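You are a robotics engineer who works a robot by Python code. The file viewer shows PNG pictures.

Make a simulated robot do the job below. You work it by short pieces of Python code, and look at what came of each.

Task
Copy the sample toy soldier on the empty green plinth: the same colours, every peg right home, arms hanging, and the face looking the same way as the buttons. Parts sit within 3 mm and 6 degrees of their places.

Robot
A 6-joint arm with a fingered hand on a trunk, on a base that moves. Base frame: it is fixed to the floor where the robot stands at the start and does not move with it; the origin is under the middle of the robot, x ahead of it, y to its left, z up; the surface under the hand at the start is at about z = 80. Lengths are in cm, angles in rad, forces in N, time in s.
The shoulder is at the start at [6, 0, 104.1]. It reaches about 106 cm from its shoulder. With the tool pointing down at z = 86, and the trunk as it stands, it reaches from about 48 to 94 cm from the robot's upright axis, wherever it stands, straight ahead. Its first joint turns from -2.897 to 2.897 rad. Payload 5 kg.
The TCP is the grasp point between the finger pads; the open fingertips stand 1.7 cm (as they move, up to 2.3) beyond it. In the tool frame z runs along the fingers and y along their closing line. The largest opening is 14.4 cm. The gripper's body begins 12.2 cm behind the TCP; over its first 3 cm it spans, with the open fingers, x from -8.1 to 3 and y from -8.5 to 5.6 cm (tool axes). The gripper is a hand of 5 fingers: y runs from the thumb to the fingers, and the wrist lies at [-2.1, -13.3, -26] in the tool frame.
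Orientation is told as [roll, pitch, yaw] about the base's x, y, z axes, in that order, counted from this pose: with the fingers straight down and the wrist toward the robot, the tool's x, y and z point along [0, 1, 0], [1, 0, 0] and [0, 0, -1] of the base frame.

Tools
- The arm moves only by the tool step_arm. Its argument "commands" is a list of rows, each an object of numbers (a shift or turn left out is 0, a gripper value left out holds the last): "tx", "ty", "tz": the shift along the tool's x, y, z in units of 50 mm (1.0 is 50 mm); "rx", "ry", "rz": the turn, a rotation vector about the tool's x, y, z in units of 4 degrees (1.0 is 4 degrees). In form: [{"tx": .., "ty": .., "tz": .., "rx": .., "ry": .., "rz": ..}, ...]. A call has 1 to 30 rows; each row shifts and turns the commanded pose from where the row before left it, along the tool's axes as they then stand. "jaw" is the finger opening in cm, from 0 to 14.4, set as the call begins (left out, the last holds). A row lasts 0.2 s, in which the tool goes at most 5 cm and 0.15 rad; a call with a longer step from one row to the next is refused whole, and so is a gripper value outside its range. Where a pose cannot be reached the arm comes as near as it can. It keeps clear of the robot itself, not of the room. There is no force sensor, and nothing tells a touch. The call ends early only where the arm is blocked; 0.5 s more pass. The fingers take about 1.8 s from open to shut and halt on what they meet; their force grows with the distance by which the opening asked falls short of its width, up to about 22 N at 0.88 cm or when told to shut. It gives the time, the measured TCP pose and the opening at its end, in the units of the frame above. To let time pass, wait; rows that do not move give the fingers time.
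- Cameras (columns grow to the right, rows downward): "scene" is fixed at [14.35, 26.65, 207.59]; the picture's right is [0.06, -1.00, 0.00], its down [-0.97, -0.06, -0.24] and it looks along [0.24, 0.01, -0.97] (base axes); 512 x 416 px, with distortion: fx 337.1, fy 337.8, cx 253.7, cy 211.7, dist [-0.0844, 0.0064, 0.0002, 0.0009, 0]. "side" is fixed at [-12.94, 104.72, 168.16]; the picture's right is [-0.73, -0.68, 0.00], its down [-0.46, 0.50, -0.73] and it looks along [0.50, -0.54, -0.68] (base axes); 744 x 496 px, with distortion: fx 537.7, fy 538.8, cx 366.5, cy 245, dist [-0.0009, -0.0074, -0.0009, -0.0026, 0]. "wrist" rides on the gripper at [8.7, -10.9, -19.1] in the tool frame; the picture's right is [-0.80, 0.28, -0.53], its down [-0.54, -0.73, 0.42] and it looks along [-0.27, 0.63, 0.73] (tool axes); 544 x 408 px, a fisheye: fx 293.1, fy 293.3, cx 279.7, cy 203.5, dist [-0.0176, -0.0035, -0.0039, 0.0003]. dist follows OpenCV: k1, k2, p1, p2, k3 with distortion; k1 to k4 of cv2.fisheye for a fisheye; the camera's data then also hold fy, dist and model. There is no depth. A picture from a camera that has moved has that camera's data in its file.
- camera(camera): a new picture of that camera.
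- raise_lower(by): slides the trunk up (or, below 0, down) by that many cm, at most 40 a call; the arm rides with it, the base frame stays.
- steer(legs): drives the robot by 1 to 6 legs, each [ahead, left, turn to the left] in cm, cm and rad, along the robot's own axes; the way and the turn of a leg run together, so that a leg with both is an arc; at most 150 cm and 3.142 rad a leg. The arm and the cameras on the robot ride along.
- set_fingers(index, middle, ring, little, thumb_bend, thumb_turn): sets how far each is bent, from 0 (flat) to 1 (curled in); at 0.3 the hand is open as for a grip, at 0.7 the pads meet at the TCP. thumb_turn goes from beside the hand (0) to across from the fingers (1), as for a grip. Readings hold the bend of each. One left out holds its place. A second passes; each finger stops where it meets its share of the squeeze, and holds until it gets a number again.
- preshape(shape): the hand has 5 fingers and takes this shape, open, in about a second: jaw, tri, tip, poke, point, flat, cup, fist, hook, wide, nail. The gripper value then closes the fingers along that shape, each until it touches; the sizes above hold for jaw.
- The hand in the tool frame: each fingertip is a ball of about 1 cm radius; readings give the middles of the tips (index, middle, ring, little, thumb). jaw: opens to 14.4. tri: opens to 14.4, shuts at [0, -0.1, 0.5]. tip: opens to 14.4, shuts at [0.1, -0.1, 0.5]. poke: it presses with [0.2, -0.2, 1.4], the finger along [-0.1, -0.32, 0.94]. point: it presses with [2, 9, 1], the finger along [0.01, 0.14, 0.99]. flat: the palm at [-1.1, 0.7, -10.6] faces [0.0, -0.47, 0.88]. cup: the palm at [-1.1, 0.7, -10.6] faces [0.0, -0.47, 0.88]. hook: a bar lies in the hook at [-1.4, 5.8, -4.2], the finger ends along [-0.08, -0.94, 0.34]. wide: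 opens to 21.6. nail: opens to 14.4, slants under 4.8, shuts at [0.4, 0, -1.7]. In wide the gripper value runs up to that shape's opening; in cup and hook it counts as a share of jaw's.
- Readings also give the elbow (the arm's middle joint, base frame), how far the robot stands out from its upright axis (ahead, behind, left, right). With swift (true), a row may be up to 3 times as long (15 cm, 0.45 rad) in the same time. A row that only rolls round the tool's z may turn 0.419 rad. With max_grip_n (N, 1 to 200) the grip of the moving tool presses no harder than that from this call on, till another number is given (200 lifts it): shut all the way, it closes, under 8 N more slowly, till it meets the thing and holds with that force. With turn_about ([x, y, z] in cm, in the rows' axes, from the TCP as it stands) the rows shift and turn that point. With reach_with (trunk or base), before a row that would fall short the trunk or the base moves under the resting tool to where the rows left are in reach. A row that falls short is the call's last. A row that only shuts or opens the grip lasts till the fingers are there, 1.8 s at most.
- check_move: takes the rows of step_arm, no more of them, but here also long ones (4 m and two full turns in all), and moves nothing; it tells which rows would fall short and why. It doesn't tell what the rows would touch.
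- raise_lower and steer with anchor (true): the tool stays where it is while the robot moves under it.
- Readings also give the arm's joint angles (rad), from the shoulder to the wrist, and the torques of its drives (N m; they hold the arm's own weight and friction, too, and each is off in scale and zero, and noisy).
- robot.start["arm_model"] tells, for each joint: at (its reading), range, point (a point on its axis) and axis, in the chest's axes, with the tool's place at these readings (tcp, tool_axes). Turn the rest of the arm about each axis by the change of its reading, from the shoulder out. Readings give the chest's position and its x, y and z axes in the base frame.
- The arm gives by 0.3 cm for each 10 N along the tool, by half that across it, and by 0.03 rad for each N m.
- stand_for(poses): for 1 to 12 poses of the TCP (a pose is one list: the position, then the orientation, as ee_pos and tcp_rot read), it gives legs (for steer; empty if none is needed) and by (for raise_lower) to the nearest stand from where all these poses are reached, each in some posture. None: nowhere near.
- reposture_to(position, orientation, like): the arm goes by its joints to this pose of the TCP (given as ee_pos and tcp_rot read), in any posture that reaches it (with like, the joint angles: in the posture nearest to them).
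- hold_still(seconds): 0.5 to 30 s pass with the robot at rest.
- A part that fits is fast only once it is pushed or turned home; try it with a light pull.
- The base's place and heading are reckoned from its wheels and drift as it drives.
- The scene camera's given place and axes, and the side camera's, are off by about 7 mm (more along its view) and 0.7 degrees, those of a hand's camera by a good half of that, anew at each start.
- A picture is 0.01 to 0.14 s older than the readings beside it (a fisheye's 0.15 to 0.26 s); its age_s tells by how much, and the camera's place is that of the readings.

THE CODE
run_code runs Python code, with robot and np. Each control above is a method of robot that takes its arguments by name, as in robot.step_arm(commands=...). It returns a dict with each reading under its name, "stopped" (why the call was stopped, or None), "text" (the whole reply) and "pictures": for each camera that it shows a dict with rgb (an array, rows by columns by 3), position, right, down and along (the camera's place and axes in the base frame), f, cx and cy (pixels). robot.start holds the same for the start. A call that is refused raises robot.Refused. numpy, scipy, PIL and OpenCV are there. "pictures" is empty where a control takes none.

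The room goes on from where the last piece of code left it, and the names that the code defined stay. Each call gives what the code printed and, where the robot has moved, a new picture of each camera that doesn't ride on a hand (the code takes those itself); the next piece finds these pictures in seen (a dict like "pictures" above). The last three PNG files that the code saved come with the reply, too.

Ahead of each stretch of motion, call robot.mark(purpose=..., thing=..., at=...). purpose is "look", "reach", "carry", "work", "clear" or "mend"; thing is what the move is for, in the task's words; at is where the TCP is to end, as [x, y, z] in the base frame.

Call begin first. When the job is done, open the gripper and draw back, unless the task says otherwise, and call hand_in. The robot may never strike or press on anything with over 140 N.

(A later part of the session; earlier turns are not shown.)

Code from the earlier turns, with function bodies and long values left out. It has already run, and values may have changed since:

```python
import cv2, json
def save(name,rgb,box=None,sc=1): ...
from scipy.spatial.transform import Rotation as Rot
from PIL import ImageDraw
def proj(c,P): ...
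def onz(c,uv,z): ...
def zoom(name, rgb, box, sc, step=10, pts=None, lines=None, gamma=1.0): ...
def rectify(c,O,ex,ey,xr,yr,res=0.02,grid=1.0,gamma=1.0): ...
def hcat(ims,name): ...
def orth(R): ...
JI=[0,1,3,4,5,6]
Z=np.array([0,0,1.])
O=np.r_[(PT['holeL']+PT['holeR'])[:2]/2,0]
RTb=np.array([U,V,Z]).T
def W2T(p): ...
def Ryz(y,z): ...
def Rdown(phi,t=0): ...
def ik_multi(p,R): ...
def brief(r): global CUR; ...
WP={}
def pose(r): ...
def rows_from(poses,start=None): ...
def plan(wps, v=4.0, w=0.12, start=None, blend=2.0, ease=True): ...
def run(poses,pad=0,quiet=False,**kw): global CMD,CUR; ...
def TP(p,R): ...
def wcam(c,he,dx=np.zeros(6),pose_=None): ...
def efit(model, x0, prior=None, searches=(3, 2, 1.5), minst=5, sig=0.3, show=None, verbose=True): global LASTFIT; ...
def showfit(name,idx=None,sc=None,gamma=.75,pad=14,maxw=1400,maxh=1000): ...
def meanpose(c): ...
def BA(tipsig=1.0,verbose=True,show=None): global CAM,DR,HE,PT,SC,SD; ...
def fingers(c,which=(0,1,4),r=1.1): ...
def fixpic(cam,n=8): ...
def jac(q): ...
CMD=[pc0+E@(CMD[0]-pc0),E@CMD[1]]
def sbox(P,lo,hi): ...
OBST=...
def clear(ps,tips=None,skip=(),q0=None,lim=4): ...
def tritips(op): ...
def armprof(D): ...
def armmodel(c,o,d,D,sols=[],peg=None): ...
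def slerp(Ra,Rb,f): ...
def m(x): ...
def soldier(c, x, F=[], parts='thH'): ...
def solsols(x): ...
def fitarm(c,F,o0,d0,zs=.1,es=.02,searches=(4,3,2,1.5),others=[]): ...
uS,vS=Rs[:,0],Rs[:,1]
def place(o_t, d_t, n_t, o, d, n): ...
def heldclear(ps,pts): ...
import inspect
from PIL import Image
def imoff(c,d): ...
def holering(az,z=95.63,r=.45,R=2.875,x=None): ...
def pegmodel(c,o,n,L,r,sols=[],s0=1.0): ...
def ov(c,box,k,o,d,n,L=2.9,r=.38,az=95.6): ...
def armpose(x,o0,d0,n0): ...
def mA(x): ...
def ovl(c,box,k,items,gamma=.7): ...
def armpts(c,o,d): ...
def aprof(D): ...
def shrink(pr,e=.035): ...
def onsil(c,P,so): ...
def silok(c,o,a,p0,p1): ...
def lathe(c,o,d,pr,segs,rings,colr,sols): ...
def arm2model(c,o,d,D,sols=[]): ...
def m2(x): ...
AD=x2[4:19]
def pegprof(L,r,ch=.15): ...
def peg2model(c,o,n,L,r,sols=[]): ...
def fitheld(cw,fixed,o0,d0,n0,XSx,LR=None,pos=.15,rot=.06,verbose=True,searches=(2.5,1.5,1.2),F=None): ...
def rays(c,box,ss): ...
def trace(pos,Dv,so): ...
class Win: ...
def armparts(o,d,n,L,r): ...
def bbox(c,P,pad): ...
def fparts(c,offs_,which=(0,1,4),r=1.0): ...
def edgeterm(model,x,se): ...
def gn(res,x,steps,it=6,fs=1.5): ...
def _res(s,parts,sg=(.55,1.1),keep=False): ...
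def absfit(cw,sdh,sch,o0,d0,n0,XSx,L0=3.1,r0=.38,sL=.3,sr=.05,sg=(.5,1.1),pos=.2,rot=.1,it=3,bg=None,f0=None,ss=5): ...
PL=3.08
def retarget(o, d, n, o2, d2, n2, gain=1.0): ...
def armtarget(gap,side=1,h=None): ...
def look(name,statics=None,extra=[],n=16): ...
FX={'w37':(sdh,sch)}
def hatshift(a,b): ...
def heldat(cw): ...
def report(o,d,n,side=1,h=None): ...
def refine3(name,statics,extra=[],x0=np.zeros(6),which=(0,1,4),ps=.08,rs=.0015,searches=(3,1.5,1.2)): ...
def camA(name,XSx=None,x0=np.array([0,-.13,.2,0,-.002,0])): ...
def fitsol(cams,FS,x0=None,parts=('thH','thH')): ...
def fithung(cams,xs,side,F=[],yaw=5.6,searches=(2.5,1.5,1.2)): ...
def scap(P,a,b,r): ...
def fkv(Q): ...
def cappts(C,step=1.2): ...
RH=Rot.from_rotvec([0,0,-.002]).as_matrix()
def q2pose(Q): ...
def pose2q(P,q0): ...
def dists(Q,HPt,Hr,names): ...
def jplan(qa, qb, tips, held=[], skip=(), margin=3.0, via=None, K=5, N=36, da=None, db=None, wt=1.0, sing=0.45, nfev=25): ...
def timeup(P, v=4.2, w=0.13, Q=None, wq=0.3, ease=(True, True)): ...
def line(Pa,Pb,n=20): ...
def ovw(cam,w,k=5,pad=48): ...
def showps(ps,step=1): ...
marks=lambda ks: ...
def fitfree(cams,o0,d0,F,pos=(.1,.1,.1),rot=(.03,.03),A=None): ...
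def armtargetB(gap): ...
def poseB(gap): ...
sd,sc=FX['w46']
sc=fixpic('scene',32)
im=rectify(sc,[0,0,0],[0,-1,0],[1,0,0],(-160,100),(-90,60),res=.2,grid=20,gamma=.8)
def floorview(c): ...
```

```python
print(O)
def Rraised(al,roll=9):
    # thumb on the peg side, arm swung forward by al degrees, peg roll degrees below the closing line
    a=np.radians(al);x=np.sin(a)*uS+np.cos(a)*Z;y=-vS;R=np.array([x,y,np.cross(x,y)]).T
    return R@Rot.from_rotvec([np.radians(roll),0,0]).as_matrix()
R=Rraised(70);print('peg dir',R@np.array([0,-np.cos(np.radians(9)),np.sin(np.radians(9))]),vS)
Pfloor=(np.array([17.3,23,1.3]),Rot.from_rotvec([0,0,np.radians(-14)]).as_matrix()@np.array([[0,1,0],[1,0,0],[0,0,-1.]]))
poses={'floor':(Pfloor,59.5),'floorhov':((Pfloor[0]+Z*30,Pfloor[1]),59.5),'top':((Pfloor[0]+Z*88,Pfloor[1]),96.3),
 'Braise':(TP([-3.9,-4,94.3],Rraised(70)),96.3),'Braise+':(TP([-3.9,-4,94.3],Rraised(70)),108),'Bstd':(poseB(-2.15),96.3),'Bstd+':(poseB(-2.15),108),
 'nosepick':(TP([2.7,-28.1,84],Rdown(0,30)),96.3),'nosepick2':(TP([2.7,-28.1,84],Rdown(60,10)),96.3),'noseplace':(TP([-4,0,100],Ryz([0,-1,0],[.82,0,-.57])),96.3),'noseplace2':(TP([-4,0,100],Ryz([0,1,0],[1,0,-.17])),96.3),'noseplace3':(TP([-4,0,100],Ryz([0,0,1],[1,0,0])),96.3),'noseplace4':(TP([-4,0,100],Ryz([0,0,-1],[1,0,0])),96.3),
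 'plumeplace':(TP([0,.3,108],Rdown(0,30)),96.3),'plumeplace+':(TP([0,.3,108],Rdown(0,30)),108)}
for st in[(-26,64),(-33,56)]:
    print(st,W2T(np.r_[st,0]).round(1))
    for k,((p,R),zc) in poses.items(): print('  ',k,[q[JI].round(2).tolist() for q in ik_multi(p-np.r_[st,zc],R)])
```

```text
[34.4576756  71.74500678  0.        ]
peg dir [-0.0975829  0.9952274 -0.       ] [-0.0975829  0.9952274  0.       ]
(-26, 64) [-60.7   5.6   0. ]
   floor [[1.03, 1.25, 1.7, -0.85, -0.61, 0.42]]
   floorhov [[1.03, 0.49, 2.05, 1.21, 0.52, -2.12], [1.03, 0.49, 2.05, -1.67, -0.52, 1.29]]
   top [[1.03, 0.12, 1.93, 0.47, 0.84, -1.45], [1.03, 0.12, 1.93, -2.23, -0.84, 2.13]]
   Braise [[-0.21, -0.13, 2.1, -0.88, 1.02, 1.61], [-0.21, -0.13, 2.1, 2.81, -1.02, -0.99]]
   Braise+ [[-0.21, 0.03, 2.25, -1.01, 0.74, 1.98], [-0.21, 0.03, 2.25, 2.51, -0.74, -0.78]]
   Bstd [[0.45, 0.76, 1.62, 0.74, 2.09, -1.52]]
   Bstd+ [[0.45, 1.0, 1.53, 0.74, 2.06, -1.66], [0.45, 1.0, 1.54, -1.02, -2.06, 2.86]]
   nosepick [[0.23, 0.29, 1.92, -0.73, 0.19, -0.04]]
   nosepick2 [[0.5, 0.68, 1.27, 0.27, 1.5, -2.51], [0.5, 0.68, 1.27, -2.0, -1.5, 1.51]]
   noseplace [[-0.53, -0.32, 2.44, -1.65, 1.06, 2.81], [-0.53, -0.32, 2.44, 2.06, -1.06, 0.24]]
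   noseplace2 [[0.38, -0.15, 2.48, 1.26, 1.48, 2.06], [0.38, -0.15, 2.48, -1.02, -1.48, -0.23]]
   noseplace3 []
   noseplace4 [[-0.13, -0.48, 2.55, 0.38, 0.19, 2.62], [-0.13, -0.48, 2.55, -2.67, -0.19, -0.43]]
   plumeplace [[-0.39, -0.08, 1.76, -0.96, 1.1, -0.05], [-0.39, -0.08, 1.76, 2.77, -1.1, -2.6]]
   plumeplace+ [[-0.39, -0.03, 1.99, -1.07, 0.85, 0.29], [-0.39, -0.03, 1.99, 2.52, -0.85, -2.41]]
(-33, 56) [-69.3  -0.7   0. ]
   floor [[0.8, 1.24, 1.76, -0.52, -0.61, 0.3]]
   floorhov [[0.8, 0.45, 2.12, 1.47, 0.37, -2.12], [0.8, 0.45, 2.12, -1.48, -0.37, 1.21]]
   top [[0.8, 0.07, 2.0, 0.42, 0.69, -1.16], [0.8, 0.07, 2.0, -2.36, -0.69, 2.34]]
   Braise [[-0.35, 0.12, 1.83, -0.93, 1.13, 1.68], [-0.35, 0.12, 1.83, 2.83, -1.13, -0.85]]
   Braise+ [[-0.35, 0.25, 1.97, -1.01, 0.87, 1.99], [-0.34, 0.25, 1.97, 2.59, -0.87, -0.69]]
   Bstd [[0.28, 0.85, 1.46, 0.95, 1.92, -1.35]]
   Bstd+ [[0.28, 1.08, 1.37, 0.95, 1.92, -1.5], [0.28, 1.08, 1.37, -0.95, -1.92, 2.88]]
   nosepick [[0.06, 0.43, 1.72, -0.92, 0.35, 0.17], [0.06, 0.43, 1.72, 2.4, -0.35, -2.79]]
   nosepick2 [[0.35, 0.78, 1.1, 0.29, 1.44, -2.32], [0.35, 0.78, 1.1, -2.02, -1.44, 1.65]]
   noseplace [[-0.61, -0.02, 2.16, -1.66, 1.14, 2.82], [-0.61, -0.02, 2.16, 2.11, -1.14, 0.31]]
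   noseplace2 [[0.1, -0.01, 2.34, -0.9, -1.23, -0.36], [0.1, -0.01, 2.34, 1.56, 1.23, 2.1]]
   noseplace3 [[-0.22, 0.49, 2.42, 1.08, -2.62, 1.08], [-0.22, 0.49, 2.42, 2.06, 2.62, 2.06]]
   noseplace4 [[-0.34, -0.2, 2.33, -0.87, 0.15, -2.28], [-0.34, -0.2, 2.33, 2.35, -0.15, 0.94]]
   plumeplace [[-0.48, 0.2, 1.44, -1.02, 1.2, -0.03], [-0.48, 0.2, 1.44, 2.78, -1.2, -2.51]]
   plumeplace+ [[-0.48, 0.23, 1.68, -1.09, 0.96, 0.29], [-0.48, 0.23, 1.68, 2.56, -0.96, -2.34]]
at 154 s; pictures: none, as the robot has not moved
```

```python
for st in[(-30,66),(-33,70),(-38,64),(-44,50)]:
    print(st,W2T(np.r_[st,0]).round(1))
    for k,((p,R),zc) in poses.items():
        if k in('floor','floorhov','top','Braise','Bstd','nosepick','nosepick2','noseplace','noseplace2','noseplace4','plumeplace'): print('  ',k,[q[JI].round(2).tolist() for q in ik_multi(p-np.r_[st,zc],R)])
```

```text
(-30, 66) [-64.2   8.5   0. ]
   floor [[0.98, 1.29, 1.57, 1.9, 0.55, -2.86], [0.98, 1.29, 1.57, -0.96, -0.55, 0.56]]
   floorhov [[0.98, 0.56, 1.93, 1.12, 0.51, -1.98], [0.98, 0.56, 1.93, -1.76, -0.51, 1.43]]
   top [[0.98, 0.22, 1.8, 0.44, 0.84, -1.38], [0.98, 0.22, 1.8, -2.26, -0.84, 2.2]]
   Braise [[-0.15, -0.03, 1.99, -0.85, 0.98, 1.55], [-0.14, -0.03, 1.99, 2.82, -0.98, -1.07]]
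   Bstd [[0.45, 0.87, 1.42, 0.74, 2.1, -1.44]]
   nosepick [[0.25, 0.4, 1.77, -0.53, 0.22, -0.27], [0.25, 0.4, 1.77, 2.72, -0.22, 2.98]]
   nosepick2 [[0.5, 0.83, 1.01, 0.21, 1.6, -2.47], [0.5, 0.83, 1.01, -1.98, -1.59, 1.61]]
   noseplace [[-0.41, -0.23, 2.37, -1.68, 0.95, 2.84], [-0.41, -0.23, 2.37, 1.97, -0.95, 0.2]]
   noseplace2 [[0.39, -0.03, 2.35, 1.25, 1.49, 2.06], [0.39, -0.03, 2.35, -1.03, -1.49, -0.22]]
   noseplace4 [[-0.05, -0.35, 2.46, 0.81, 0.21, 2.13], [-0.05, -0.35, 2.46, -2.22, -0.21, -0.91]]
   plumeplace [[-0.32, 0.0, 1.66, -0.9, 1.05, -0.11], [-0.32, 0.0, 1.67, 2.8, -1.05, -2.69]]
(-33, 70) [-66.2  13.    0. ]
   floor [[0.98, 1.35, 1.38, 1.67, 0.49, -2.57], [0.98, 1.35, 1.38, -1.22, -0.49, 0.82]]
   floorhov [[0.98, 0.66, 1.75, 0.96, 0.54, -1.81], [0.98, 0.66, 1.75, -1.9, -0.54, 1.61]]
   top [[0.98, 0.36, 1.62, 0.4, 0.88, -1.34], [0.98, 0.36, 1.62, -2.28, -0.88, 2.26]]
   Braise [[-0.05, 0.04, 1.92, -0.79, 0.93, 1.45], [-0.05, 0.04, 1.92, 2.84, -0.93, -1.2]]
   Bstd [[0.48, 0.98, 1.2, 0.7, 2.16, -1.38]]
   nosepick [[0.3, 0.5, 1.62, -0.28, 0.26, -0.58]]
   nosepick2 [[0.52, 1.06, 0.62, 0.11, 1.79, -2.47], [0.52, 1.05, 0.62, -1.91, -1.79, 1.78]]
   noseplace [[-0.27, -0.19, 2.33, -1.7, 0.8, 2.87], [-0.27, -0.19, 2.33, 1.86, -0.8, 0.14]]
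   noseplace2 [[0.46, 0.09, 2.22, 1.18, 1.55, 2.06], [0.46, 0.09, 2.22, -1.05, -1.55, -0.17]]
   noseplace4 [[0.08, -0.25, 2.38, 1.05, 0.31, 1.76], [0.08, -0.25, 2.38, -1.93, -0.31, -1.23]]
   plumeplace [[-0.22, 0.06, 1.61, -0.82, 0.99, -0.21], [-0.22, 0.06, 1.61, 2.84, -0.99, -2.82]]
(-38, 64) [-72.4   8.2   0. ]
   floor [[0.84, 1.33, 1.45, 1.95, 0.45, -2.71], [0.84, 1.33, 1.45, -0.96, -0.45, 0.66]]
   floorhov [[0.84, 0.63, 1.81, 1.06, 0.43, -1.75], [0.84, 0.63, 1.81, -1.86, -0.43, 1.61]]
   top [[0.84, 0.31, 1.68, 0.37, 0.78, -1.16], [0.84, 0.31, 1.69, -2.37, -0.78, 2.38]]
   Braise [[-0.16, 0.19, 1.73, -0.85, 1.03, 1.52], [-0.16, 0.19, 1.73, 2.85, -1.03, -1.07]]
   Bstd [[0.37, 1.05, 1.08, 0.85, 2.03, -1.24]]
   nosepick [[0.18, 0.59, 1.48, -0.54, 0.36, -0.29]]
   nosepick2 []
   noseplace [[-0.38, -0.0, 2.14, -1.68, 0.91, 2.85], [-0.38, -0.0, 2.14, 1.94, -0.91, 0.19]]
   noseplace2 [[0.28, 0.15, 2.15, 1.36, 1.38, 2.12], [0.28, 0.15, 2.15, -1.0, -1.38, -0.24]]
   noseplace4 [[-0.09, -0.11, 2.24, 0.83, 0.16, 2.16], [-0.09, -0.11, 2.24, -2.23, -0.15, -0.91]]
   plumeplace [[-0.31, 0.24, 1.38, -0.89, 1.09, -0.17], [-0.31, 0.24, 1.38, 2.84, -1.09, -2.72]]
(-44, 50) [-81.3  -4.1   0. ]
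   floor [[0.55, 1.28, 1.61, -0.36, -0.47, 0.31]]
   floorhov [[0.55, 0.54, 1.96, 1.42, 0.21, -1.77], [0.55, 0.54, 1.96, -1.62, -0.21, 1.47]]
   top [[0.55, 0.2, 1.84, 0.23, 0.6, -0.73], [0.55, 0.2, 1.84, -2.61, -0.59, 2.71]]
   Braise [[-0.38, 0.46, 1.36, -0.94, 1.27, 1.59]]
   Bstd [[0.16, 1.12, 0.94, 1.08, 1.77, -1.04]]
   nosepick [[-0.04, 0.73, 1.24, -0.8, 0.58, -0.03], [-0.04, 0.73, 1.24, 2.64, -0.58, -2.88]]
   nosepick2 []
   noseplace [[-0.59, 0.31, 1.75, -1.62, 1.14, 2.73], [-0.59, 0.31, 1.75, 2.15, -1.14, 0.21]]
   noseplace2 [[-0.05, 0.26, 2.01, -0.86, -1.08, -0.39], [-0.05, 0.26, 2.0, 1.7, 1.08, 2.17]]
   noseplace4 [[-0.39, 0.14, 1.96, -0.89, 0.21, -2.26], [-0.39, 0.14, 1.96, 2.35, -0.21, 0.99]]
   plumeplace [[-0.49, 0.64, 0.8, -1.03, 1.4, -0.22]]
at 154 s; pictures: none, as the robot has not moved
```

```python
ST=np.array([-31.,69.])
Ptop=(Pfloor[0]+Z*87,Pfloor[1])
qt=[q for q in ik_multi(Ptop[0]-np.r_[ST,96.3],Ptop[1]) if q[5]>0][0];print(qt.round(2))
qnow=pose2q(CMD,CUR['joint angles'])
OBST['trunk2']=lambda P:sbox(P,[-5,-92,80],[25,-76,88])
Q3=jplan(qnow,qt,tritips(3.4),via=[(qnow+qt)/2+[0,-.3,0,.15,0,0,0]],margin=5,da=RTb@(-vS*.7-uS*.4+Z*.6))
ps3=timeup(q2pose(Q3),v=4.6,w=.14,Q=Q3);showps(ps3,2);_=clear(ps3,tips=tritips(3.4),lim=8)
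rr=robot.check_move(commands=rows_from(ps3[:30]));print(len(ps3),rr['text'][:200])
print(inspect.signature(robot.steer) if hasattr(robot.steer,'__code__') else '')
```

```text
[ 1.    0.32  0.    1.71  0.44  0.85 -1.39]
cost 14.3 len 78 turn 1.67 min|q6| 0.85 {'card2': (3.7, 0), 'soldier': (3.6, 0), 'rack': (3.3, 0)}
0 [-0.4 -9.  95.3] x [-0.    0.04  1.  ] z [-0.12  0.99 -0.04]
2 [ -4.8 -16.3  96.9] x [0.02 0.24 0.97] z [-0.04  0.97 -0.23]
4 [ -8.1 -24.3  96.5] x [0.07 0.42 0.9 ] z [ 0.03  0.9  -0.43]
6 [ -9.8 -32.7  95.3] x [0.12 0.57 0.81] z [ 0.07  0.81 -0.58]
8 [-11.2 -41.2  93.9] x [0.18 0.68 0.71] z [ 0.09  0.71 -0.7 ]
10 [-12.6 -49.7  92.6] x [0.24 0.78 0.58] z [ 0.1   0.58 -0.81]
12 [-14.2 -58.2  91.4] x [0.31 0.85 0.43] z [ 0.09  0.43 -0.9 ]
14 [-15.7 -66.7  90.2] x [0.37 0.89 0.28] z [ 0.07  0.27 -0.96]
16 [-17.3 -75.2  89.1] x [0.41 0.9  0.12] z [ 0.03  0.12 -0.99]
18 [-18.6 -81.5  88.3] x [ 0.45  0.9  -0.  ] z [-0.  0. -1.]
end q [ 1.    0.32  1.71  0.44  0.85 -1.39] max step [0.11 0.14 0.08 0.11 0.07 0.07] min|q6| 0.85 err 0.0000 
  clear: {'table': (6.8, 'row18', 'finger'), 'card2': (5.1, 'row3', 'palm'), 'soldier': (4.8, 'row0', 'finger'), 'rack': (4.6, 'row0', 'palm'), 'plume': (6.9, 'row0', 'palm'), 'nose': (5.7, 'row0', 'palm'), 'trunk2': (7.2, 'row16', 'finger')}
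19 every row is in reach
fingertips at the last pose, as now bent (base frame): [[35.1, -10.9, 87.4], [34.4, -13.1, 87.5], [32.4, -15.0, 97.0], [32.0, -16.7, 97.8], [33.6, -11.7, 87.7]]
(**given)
at 154 s; pictures: scene, side
```

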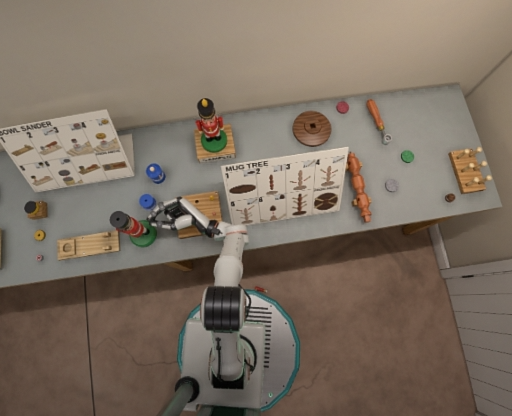

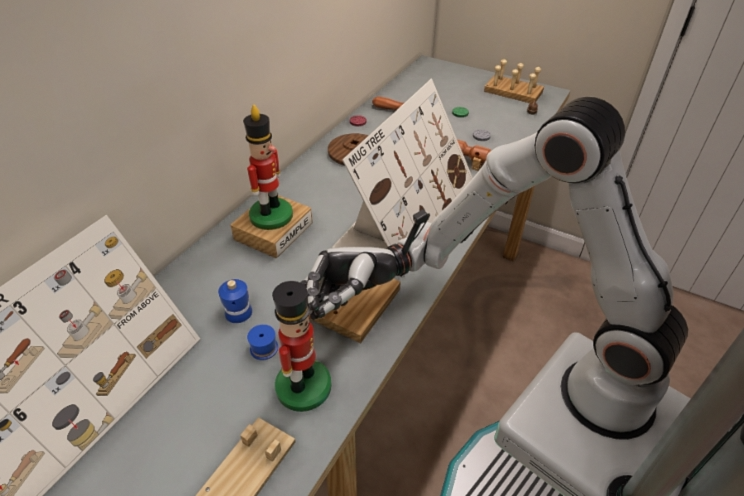

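```python
robot.mark(purpose='mend',thing='second arm (fallen to the floor)',at=[17.3,23.0,1.3])
r=run(ps3,jaw=4.0)
def ride(r):
    # the commanded pose rides with the chest
    global CMD,RH
    c0=np.array(CUR['chest position']);A0=np.array(CUR['chest axes']).T;c1=np.array(r['chest position']);A1=np.array(r['chest axes']).T
    dR=orth(A1)@orth(A0).T;CMD=[c1+dR@(CMD[0]-c0),dR@CMD[1]];RH=Rot.from_rotvec([0,0,-np.arctan2(A1[1,0],A1[0,0])]).as_matrix();brief(r)
    p,R=pose(r);print('  robot',r['robot x, y, heading'],'meas-cmd',(p-CMD[0]).round(2),Rot.from_matrix(R@CMD[1].T).as_rotvec().round(4))
FX['pre']=(fixpic('side'),fixpic('scene'));PRE=dict(CUR)
x,y,h=CUR['robot x, y, heading']
r=robot.steer(legs=[[float(ST[0]-x),float(ST[1]-y),0.]]);print(r['text'][:150]);ride(r)
sc=fixpic('scene',24);sd=fixpic('side',24)
rectify(sc,[0,0,.9],[0,-1,0],[1,0,0],(-38,-12),(6,30),res=.025,grid=2,gamma=.8).save('a.png')
uv=proj(sd,[17.6,24,1])[0];print(uv);zoom('b.png',sd['rgb'],(int(uv[0])-35,int(uv[1])-30,int(uv[0])+35,int(uv[1])+30),14,step=10,gamma=.7)
```

```text
t 158.8 stop None pos [33.85, -11.76, 87.8] T [-18.81 -81.36  87.8 ] rot [-0.002, -0.003, -0.241] open 4.19
  q [0.997, 0.309, 0.0, 1.726, 0.459, 0.841, -1.41] tau [0.35, -26.6, 0.03, -15.18, 1.51, -0.42, 0.24] chest [-14.33, 33.98, 96.24]
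  bend [0.59, 0.59, 0.95, 0.96, 0.59, 1.0] tips [[1.17, 3.01, 0.52], [-1.26, 2.96, 0.45], [-3.47, -0.95, -7.9], [-5.06, -1.25, -8.79], [-0.06, -3.15, 0.49]]
  rows 19 meas-cmd T [-0.23  0.16 -0.46] rot [-0.0031 -0.0018  0.0013]
time: 161.3
ee_pos: [17.57, 23.89, 87.8]
tcp_rot: [-0.003, -0.003, -0.229]
opening: 4.19
shape: tri
bend: [0.59, 0.59, 0.95, 0.96, 0.59, 1.0]
fingerti
t 161.3 stop None pos [17.57, 23.89, 87.8] T [-26.92 -43.02  87.8 ] rot [-0.003, -0.003, -0.229] open 4.19
  q [0.997, 0.309, 0.0, 1.726, 0.461, 0.84, -1.412] tau [0.96, -26.32, 0.01, -15.56, 1.39, -0.25, 0.24] chest [-31.21, 68.98, 96.23]
  bend [0.59, 0.59, 0.95, 0.96, 0.59, 1.0] tips [[1.17, 3.01, 0.52], [-1.26, 2.96, 0.45], [-3.47, -0.95, -7.9], [-5.06, -1.25, -8.79], [-0.06, -3.15, 0.49]]
  robot [-31.48, 69.55, 0.014] meas-cmd [-0.19  0.19 -0.43] [-0.0039 -0.0024  0.0017]
[469.58193535 458.34265501]
at 161 s; pictures: scene, side, a.png, b.png
```

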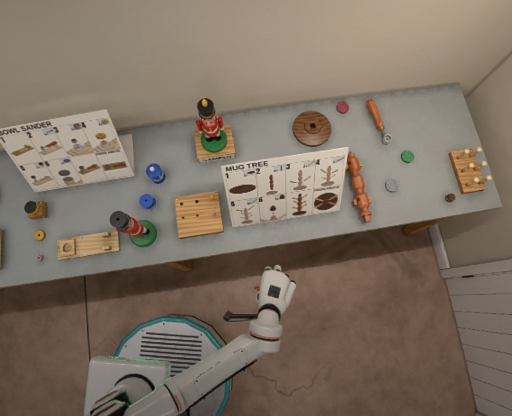

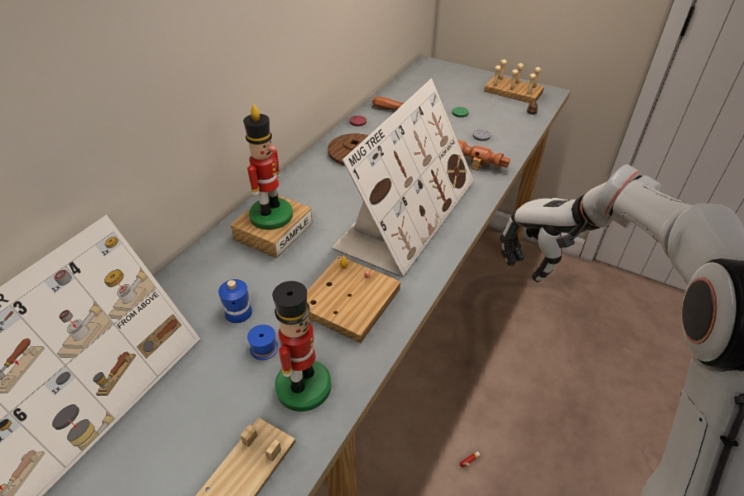

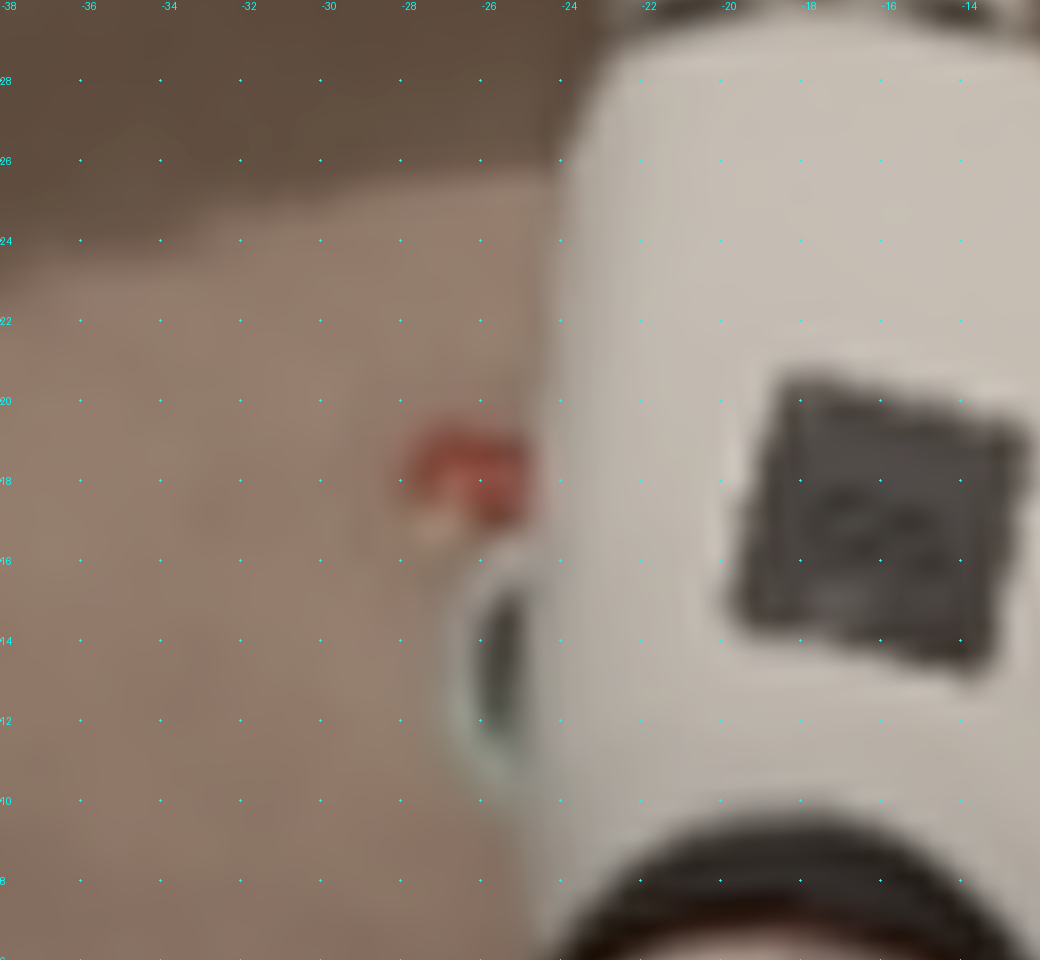

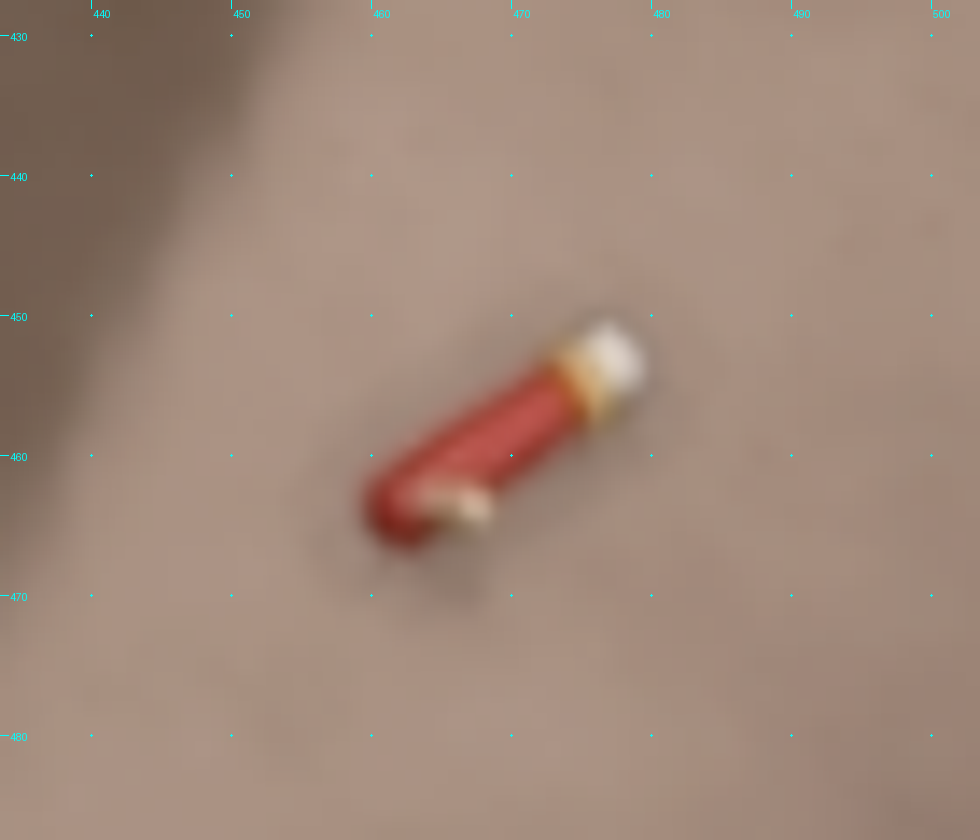

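```python
FX['floor0']=(sd,sc)
def farm(x):
    d=np.array([np.cos(x[2]),np.sin(x[2]),-.012]);d/=np.linalg.norm(d);h=np.array([d[1],-d[0],0]);h/=np.linalg.norm(h);n=h*np.cos(x[3])+np.cross(h,d)*np.sin(x[3])*np.sign(np.cross(h,d)[2])
    return np.array([x[0],x[1],.9]),d,n
def fmodel(c,x,F=[]):
    o,d,n=farm(x);return [arm2model(c,o,d,AD,F+[(o,n,pegprof(PL,.38))]),peg2model(c,o,n,PL,.4,F+[(o,d,shrink(aprof(AD)))])]
o_=onz(sd,(462.6,463.3),.9);b_=onz(sd,(476.7,453.3),.85);print(o_,b_)
xF,s=efit(lambda x:fmodel(sd,x),np.r_[o_[:2],np.arctan2(*(b_-o_)[[1,0]]),.9],searches=(2,1.2));print('yaw',np.degrees(xF[2])+90,'peg elev',np.degrees(xF[3]));showfit('a.png',sc=20,pad=6)
r=robot.raise_lower(by=-36.5);ride(r)
o,d,n=farm(xF);R0=np.array([[0,1,0],[1,0,0],[0,0,-1.]]);RF=Rot.from_rotvec([0,0,xF[2]+np.pi/2]).as_matrix()@R0
Pf=(o+d*1.0+Z*8-RF[:,1]*.3,RF);print(Pf[0])
ps=plan([Pf],v=4.7,w=.1);Qs=clear(ps,lim=8);print(Qs[::2][:,JI].round(2));print(robot.check_move(commands=rows_from(ps))['text'][:200])
```

```text
[18.30485713 26.81195453  0.9       ] [16.9146023  20.97241237  0.85      ]
n 200 med|r| px 0.21 x [18.211 26.726 -1.804  1.038] sd [0.039 0.033 0.011 0.025]
yaw -13.365522350592173 peg elev 59.48142522375826
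t 166.3 stop None pos [17.57, 24.11, 51.31] T [-26.87 -42.8   51.31] rot [-0.001, -0.003, -0.229] open 4.19
  q [0.997, 0.314, 0.0, 1.728, 0.464, 0.836, -1.414] tau [0.34, -26.15, 0.07, -15.57, 1.52, -0.36, 0.15] chest [-31.26, 69.17, 60.04]
  bend [0.59, 0.59, 0.95, 0.96, 0.59, 1.0] tips [[1.17, 3.01, 0.52], [-1.26, 2.96, 0.45], [-3.47, -0.95, -7.9], [-5.06, -1.25, -8.79], [-0.06, -3.15, 0.49]]
  robot [-31.48, 69.55, 0.014] meas-cmd [-0.14  0.22 -0.75] [-0.0017 -0.0028  0.0017]
[17.68808948 25.82257667  8.88800086]
end q [ 0.96  1.12  1.66  1.78  0.51 -2.69] max step [0.01 0.1  0.06 0.17 0.08 0.17] min|q6| 0.48 err 0.0000 
  clear: {}
[[ 1.    0.31  1.73  0.46  0.84 -1.41]
 [ 0.98  0.38  1.78  0.59  0.72 -1.5 ]
 [ 0.98  0.51  1.84  0.86  0.58 -1.73]
 [ 0.97  0.67  1.84  1.18  0.5  -2.04]
 [ 0.97  0.86  1.8   1.5   0.48 -2.38]
 [ 0.97  1.07  1.7   1.74  0.5  -2.64]]
every row is in reach
fingertips at the last pose, as now bent (base frame): [[20.8, 26.3, 7.6], [20.2, 23.8, 7.6], [15.8, 22.6, 16.0], [15.2, 21.1, 16.9], [14.5, 26.5, 7.7]]
at 166 s; pictures: scene, side, a.png
```

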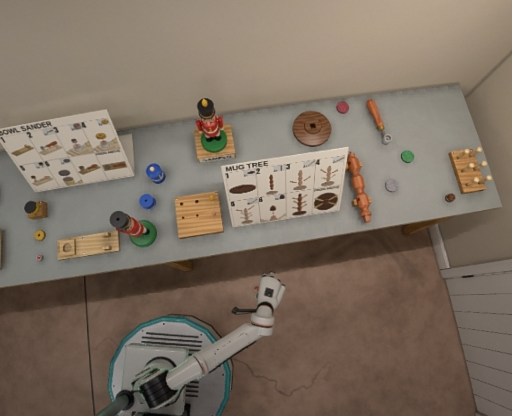

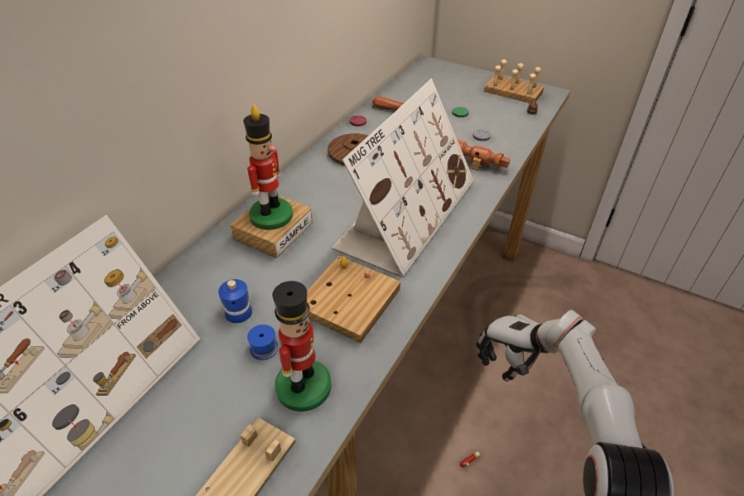

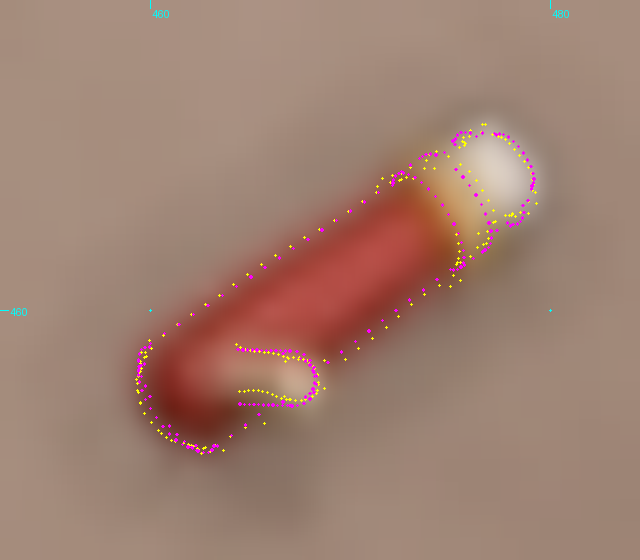

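```python
Pf=(np.r_[(o+RF[:,1]*1.5)[:2],8.5],RF)
r=run(plan([Pf],v=4.7,w=.1))
c,sd,sc=look('w47');save('a.png',c['rgb'],sc=2)
uv=proj(sd,[17.6,24,4])[0];zoom('b.png',sd['rgb'],(int(uv[0])-50,int(uv[1])-60,int(uv[0])+70,int(uv[1])+35),9,step=10,gamma=.7)
```

```text
t 169.6 stop None pos [19.44, 26.31, 7.75] T [-24.57 -41.06   7.75] rot [-0.001, -0.003, -0.229] open 4.19
  q [0.941, 1.155, 0.0, 1.621, 1.81, 0.499, -2.688] tau [0.79, -32.18, 0.14, -8.51, 0.51, 1.84, 0.21] chest [-31.24, 69.16, 60.04]
  bend [0.59, 0.59, 0.95, 0.96, 0.59, 1.0] tips [[1.17, 3.01, 0.52], [-1.26, 2.96, 0.45], [-3.47, -0.95, -7.9], [-5.06, -1.25, -8.79], [-0.06, -3.15, 0.49]]
  rows 11 meas-cmd T [-0.24 -0.02 -0.75] rot [-0.0022 -0.0023  0.0043]
at 170 s; pictures: scene, side, a.png, b.png
```

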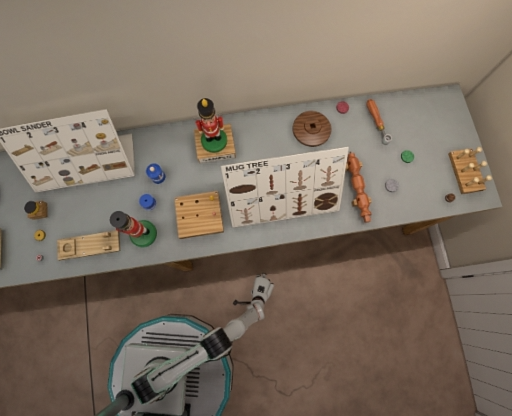

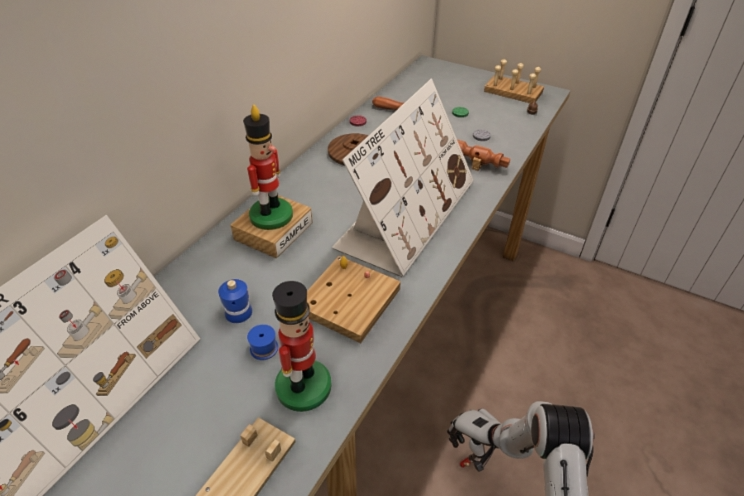

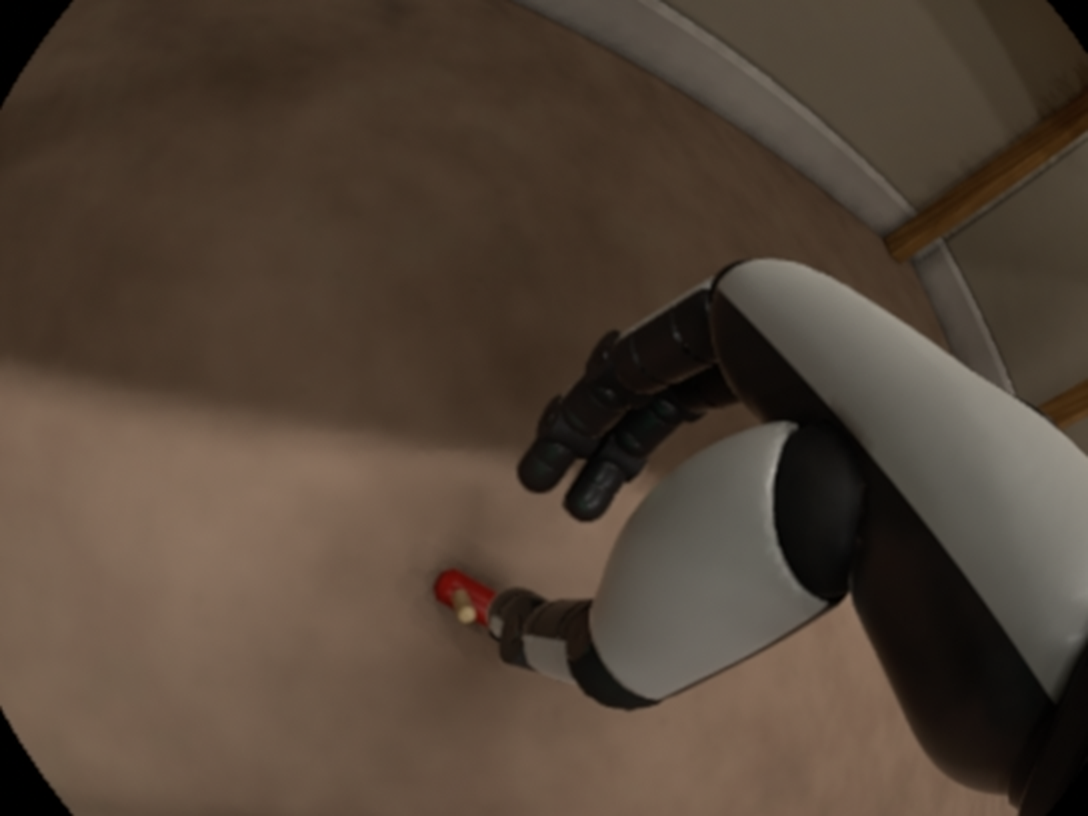

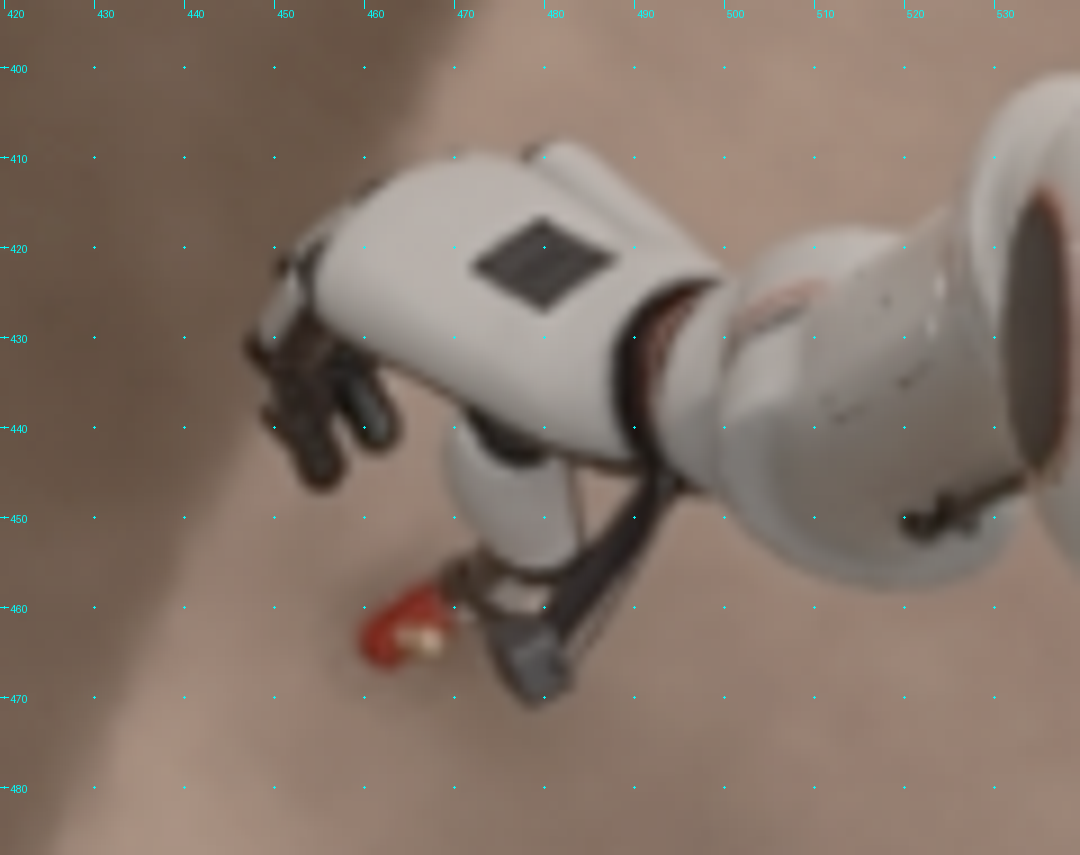

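```python
c0=WP['w47'];meanpose(c0);cw=wcam(c0,HE);F=fingers(cw)
tp=onz(cw,(233.5,307),3.55);o_=onz(cw,(226.5,294),.9);print(tp,o_,'side-cam estimate',farm(xF)[0],farm(xF)[0]+farm(xF)[2]*PL)
xW,s=efit(lambda x:fmodel(cw,x,F),np.r_[o_[:2]+farm(xF)[1][:2]*.2,xF[2:]],prior=lambda x:(x[2:]-xF[2:])/np.array([.02,.05]),searches=(3,2,1.2));print('yaw',np.degrees(xW[2])+90,'peg elev',np.degrees(xW[3]));showfit('a.png',sc=20,pad=8)
o,d,n=farm(xW);print('peg tip',(o+n*PL).round(2),'in tool',(cw['tR'].T@(o+n*PL-cw['tp'])).round(2),'o in tool',(cw['tR'].T@(o-cw['tp'])).round(2),'d',(cw['tR'].T@d).round(3))
# drift check with the fingertips seen by the side camera
for t in cw['tips'][[0,1,4]]: print(proj(sd,cw['tp']+cw['tR']@t)[0].round(1),proj(sd,cw['tp']+cw['tR']@t+np.r_[xF[:2]-xW[:2],0])[0].round(1))
```

```text
[16.75368054 27.5695582   3.55      ] [18.4602809  27.40144035  0.9       ] side-cam estimate [18.21110988 26.72607303  0.9       ] [16.68203466 27.05665417  3.55311988]
n 92 med|r| px 0.23 x [18.396 27.184 -1.803  0.987] sd [0.017 0.019 0.015 0.011]
yaw -13.284719163825429 peg elev 56.556823271493386
peg tip [16.74 27.54  3.47] in tool [ 0.46 -2.95  4.27] o in tool [ 0.48 -1.26  6.85] d [-1.    -0.003  0.011]
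[453.4 444.9] [454.8 444.3]
[459.4 440.8] [460.8 440.2]
[469.5 458.5] [470.9 457.9]
at 170 s; pictures: a.png
```

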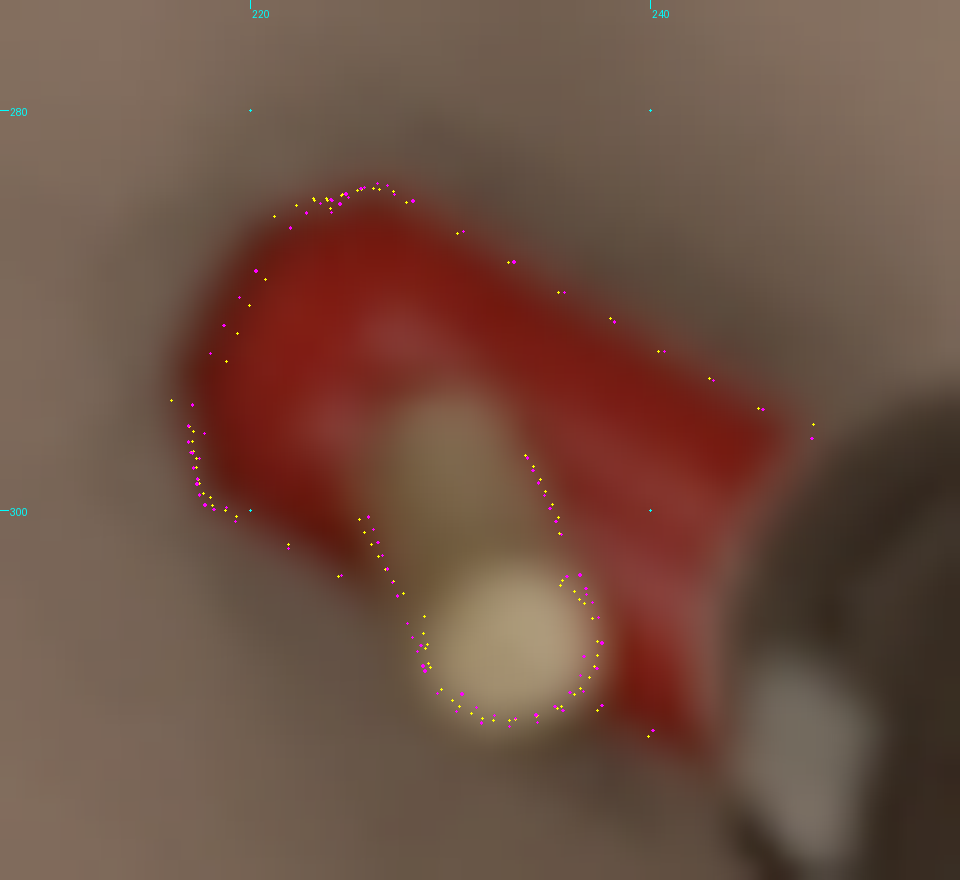

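```python
th0=cw['tp']+cw['tR']@cw['tips'][4];yh=RF[:,1];dh_=np.r_[d[:2],0];C0=CMD[0].copy();print(th0)
def thumbat(h,z,s=0): return (C0+(np.r_[o[:2],z]+yh*h+dh_*s-th0),RF)
path=[thumbat(-1.0,5.8),thumbat(-.25,4.45),thumbat(-.75,4.0),thumbat(-1.5,3.8),thumbat(-2.2,3.5),thumbat(-2.9,3.05),thumbat(-3.4,2.6),thumbat(-3.7,2.15),thumbat(-3.72,2.1),thumbat(-3.72,3.1,.3),thumbat(-3.9,3.6,2.2),thumbat(-4.05,3.6,4.1)]
robot.mark(purpose='mend',thing='second arm (roll its peg level)',at=[float(x) for x in path[8][0].round(1)])
r=run(path)
c,sd,sc=look('w48');zoom('a.png',c['rgb'],(170,210,330,345),7,step=10,gamma=.7)
uv=proj(sd,[17.6,24,2])[0];zoom('b.png',sd['rgb'],(int(uv[0])-35,int(uv[1])-35,int(uv[0])+45,int(uv[1])+30),13,step=10,gamma=.7)
```

```text
[16.4093694  27.08564947  7.25115474]
t 172.4 stop None pos [16.63, 23.41, 4.03] T [-27.94 -43.28   4.03] rot [0.002, -0.002, -0.228] open 4.19
  q [1.018, 1.26, 0.0, 1.52, 1.709, 0.532, -2.677] tau [0.06, -33.32, 0.17, -8.06, 0.57, 1.89, 0.21] chest [-31.25, 69.15, 60.03]
  bend [0.59, 0.59, 0.95, 0.96, 0.59, 1.0] tips [[1.17, 3.01, 0.52], [-1.26, 2.96, 0.45], [-3.47, -0.95, -7.9], [-5.06, -1.25, -8.79], [-0.06, -3.15, 0.49]]
  rows 12 meas-cmd T [-0.14  0.02 -0.82] rot [ 0.0009 -0.0027  0.0053]
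at 172 s; pictures: scene, side, a.png, b.png
```

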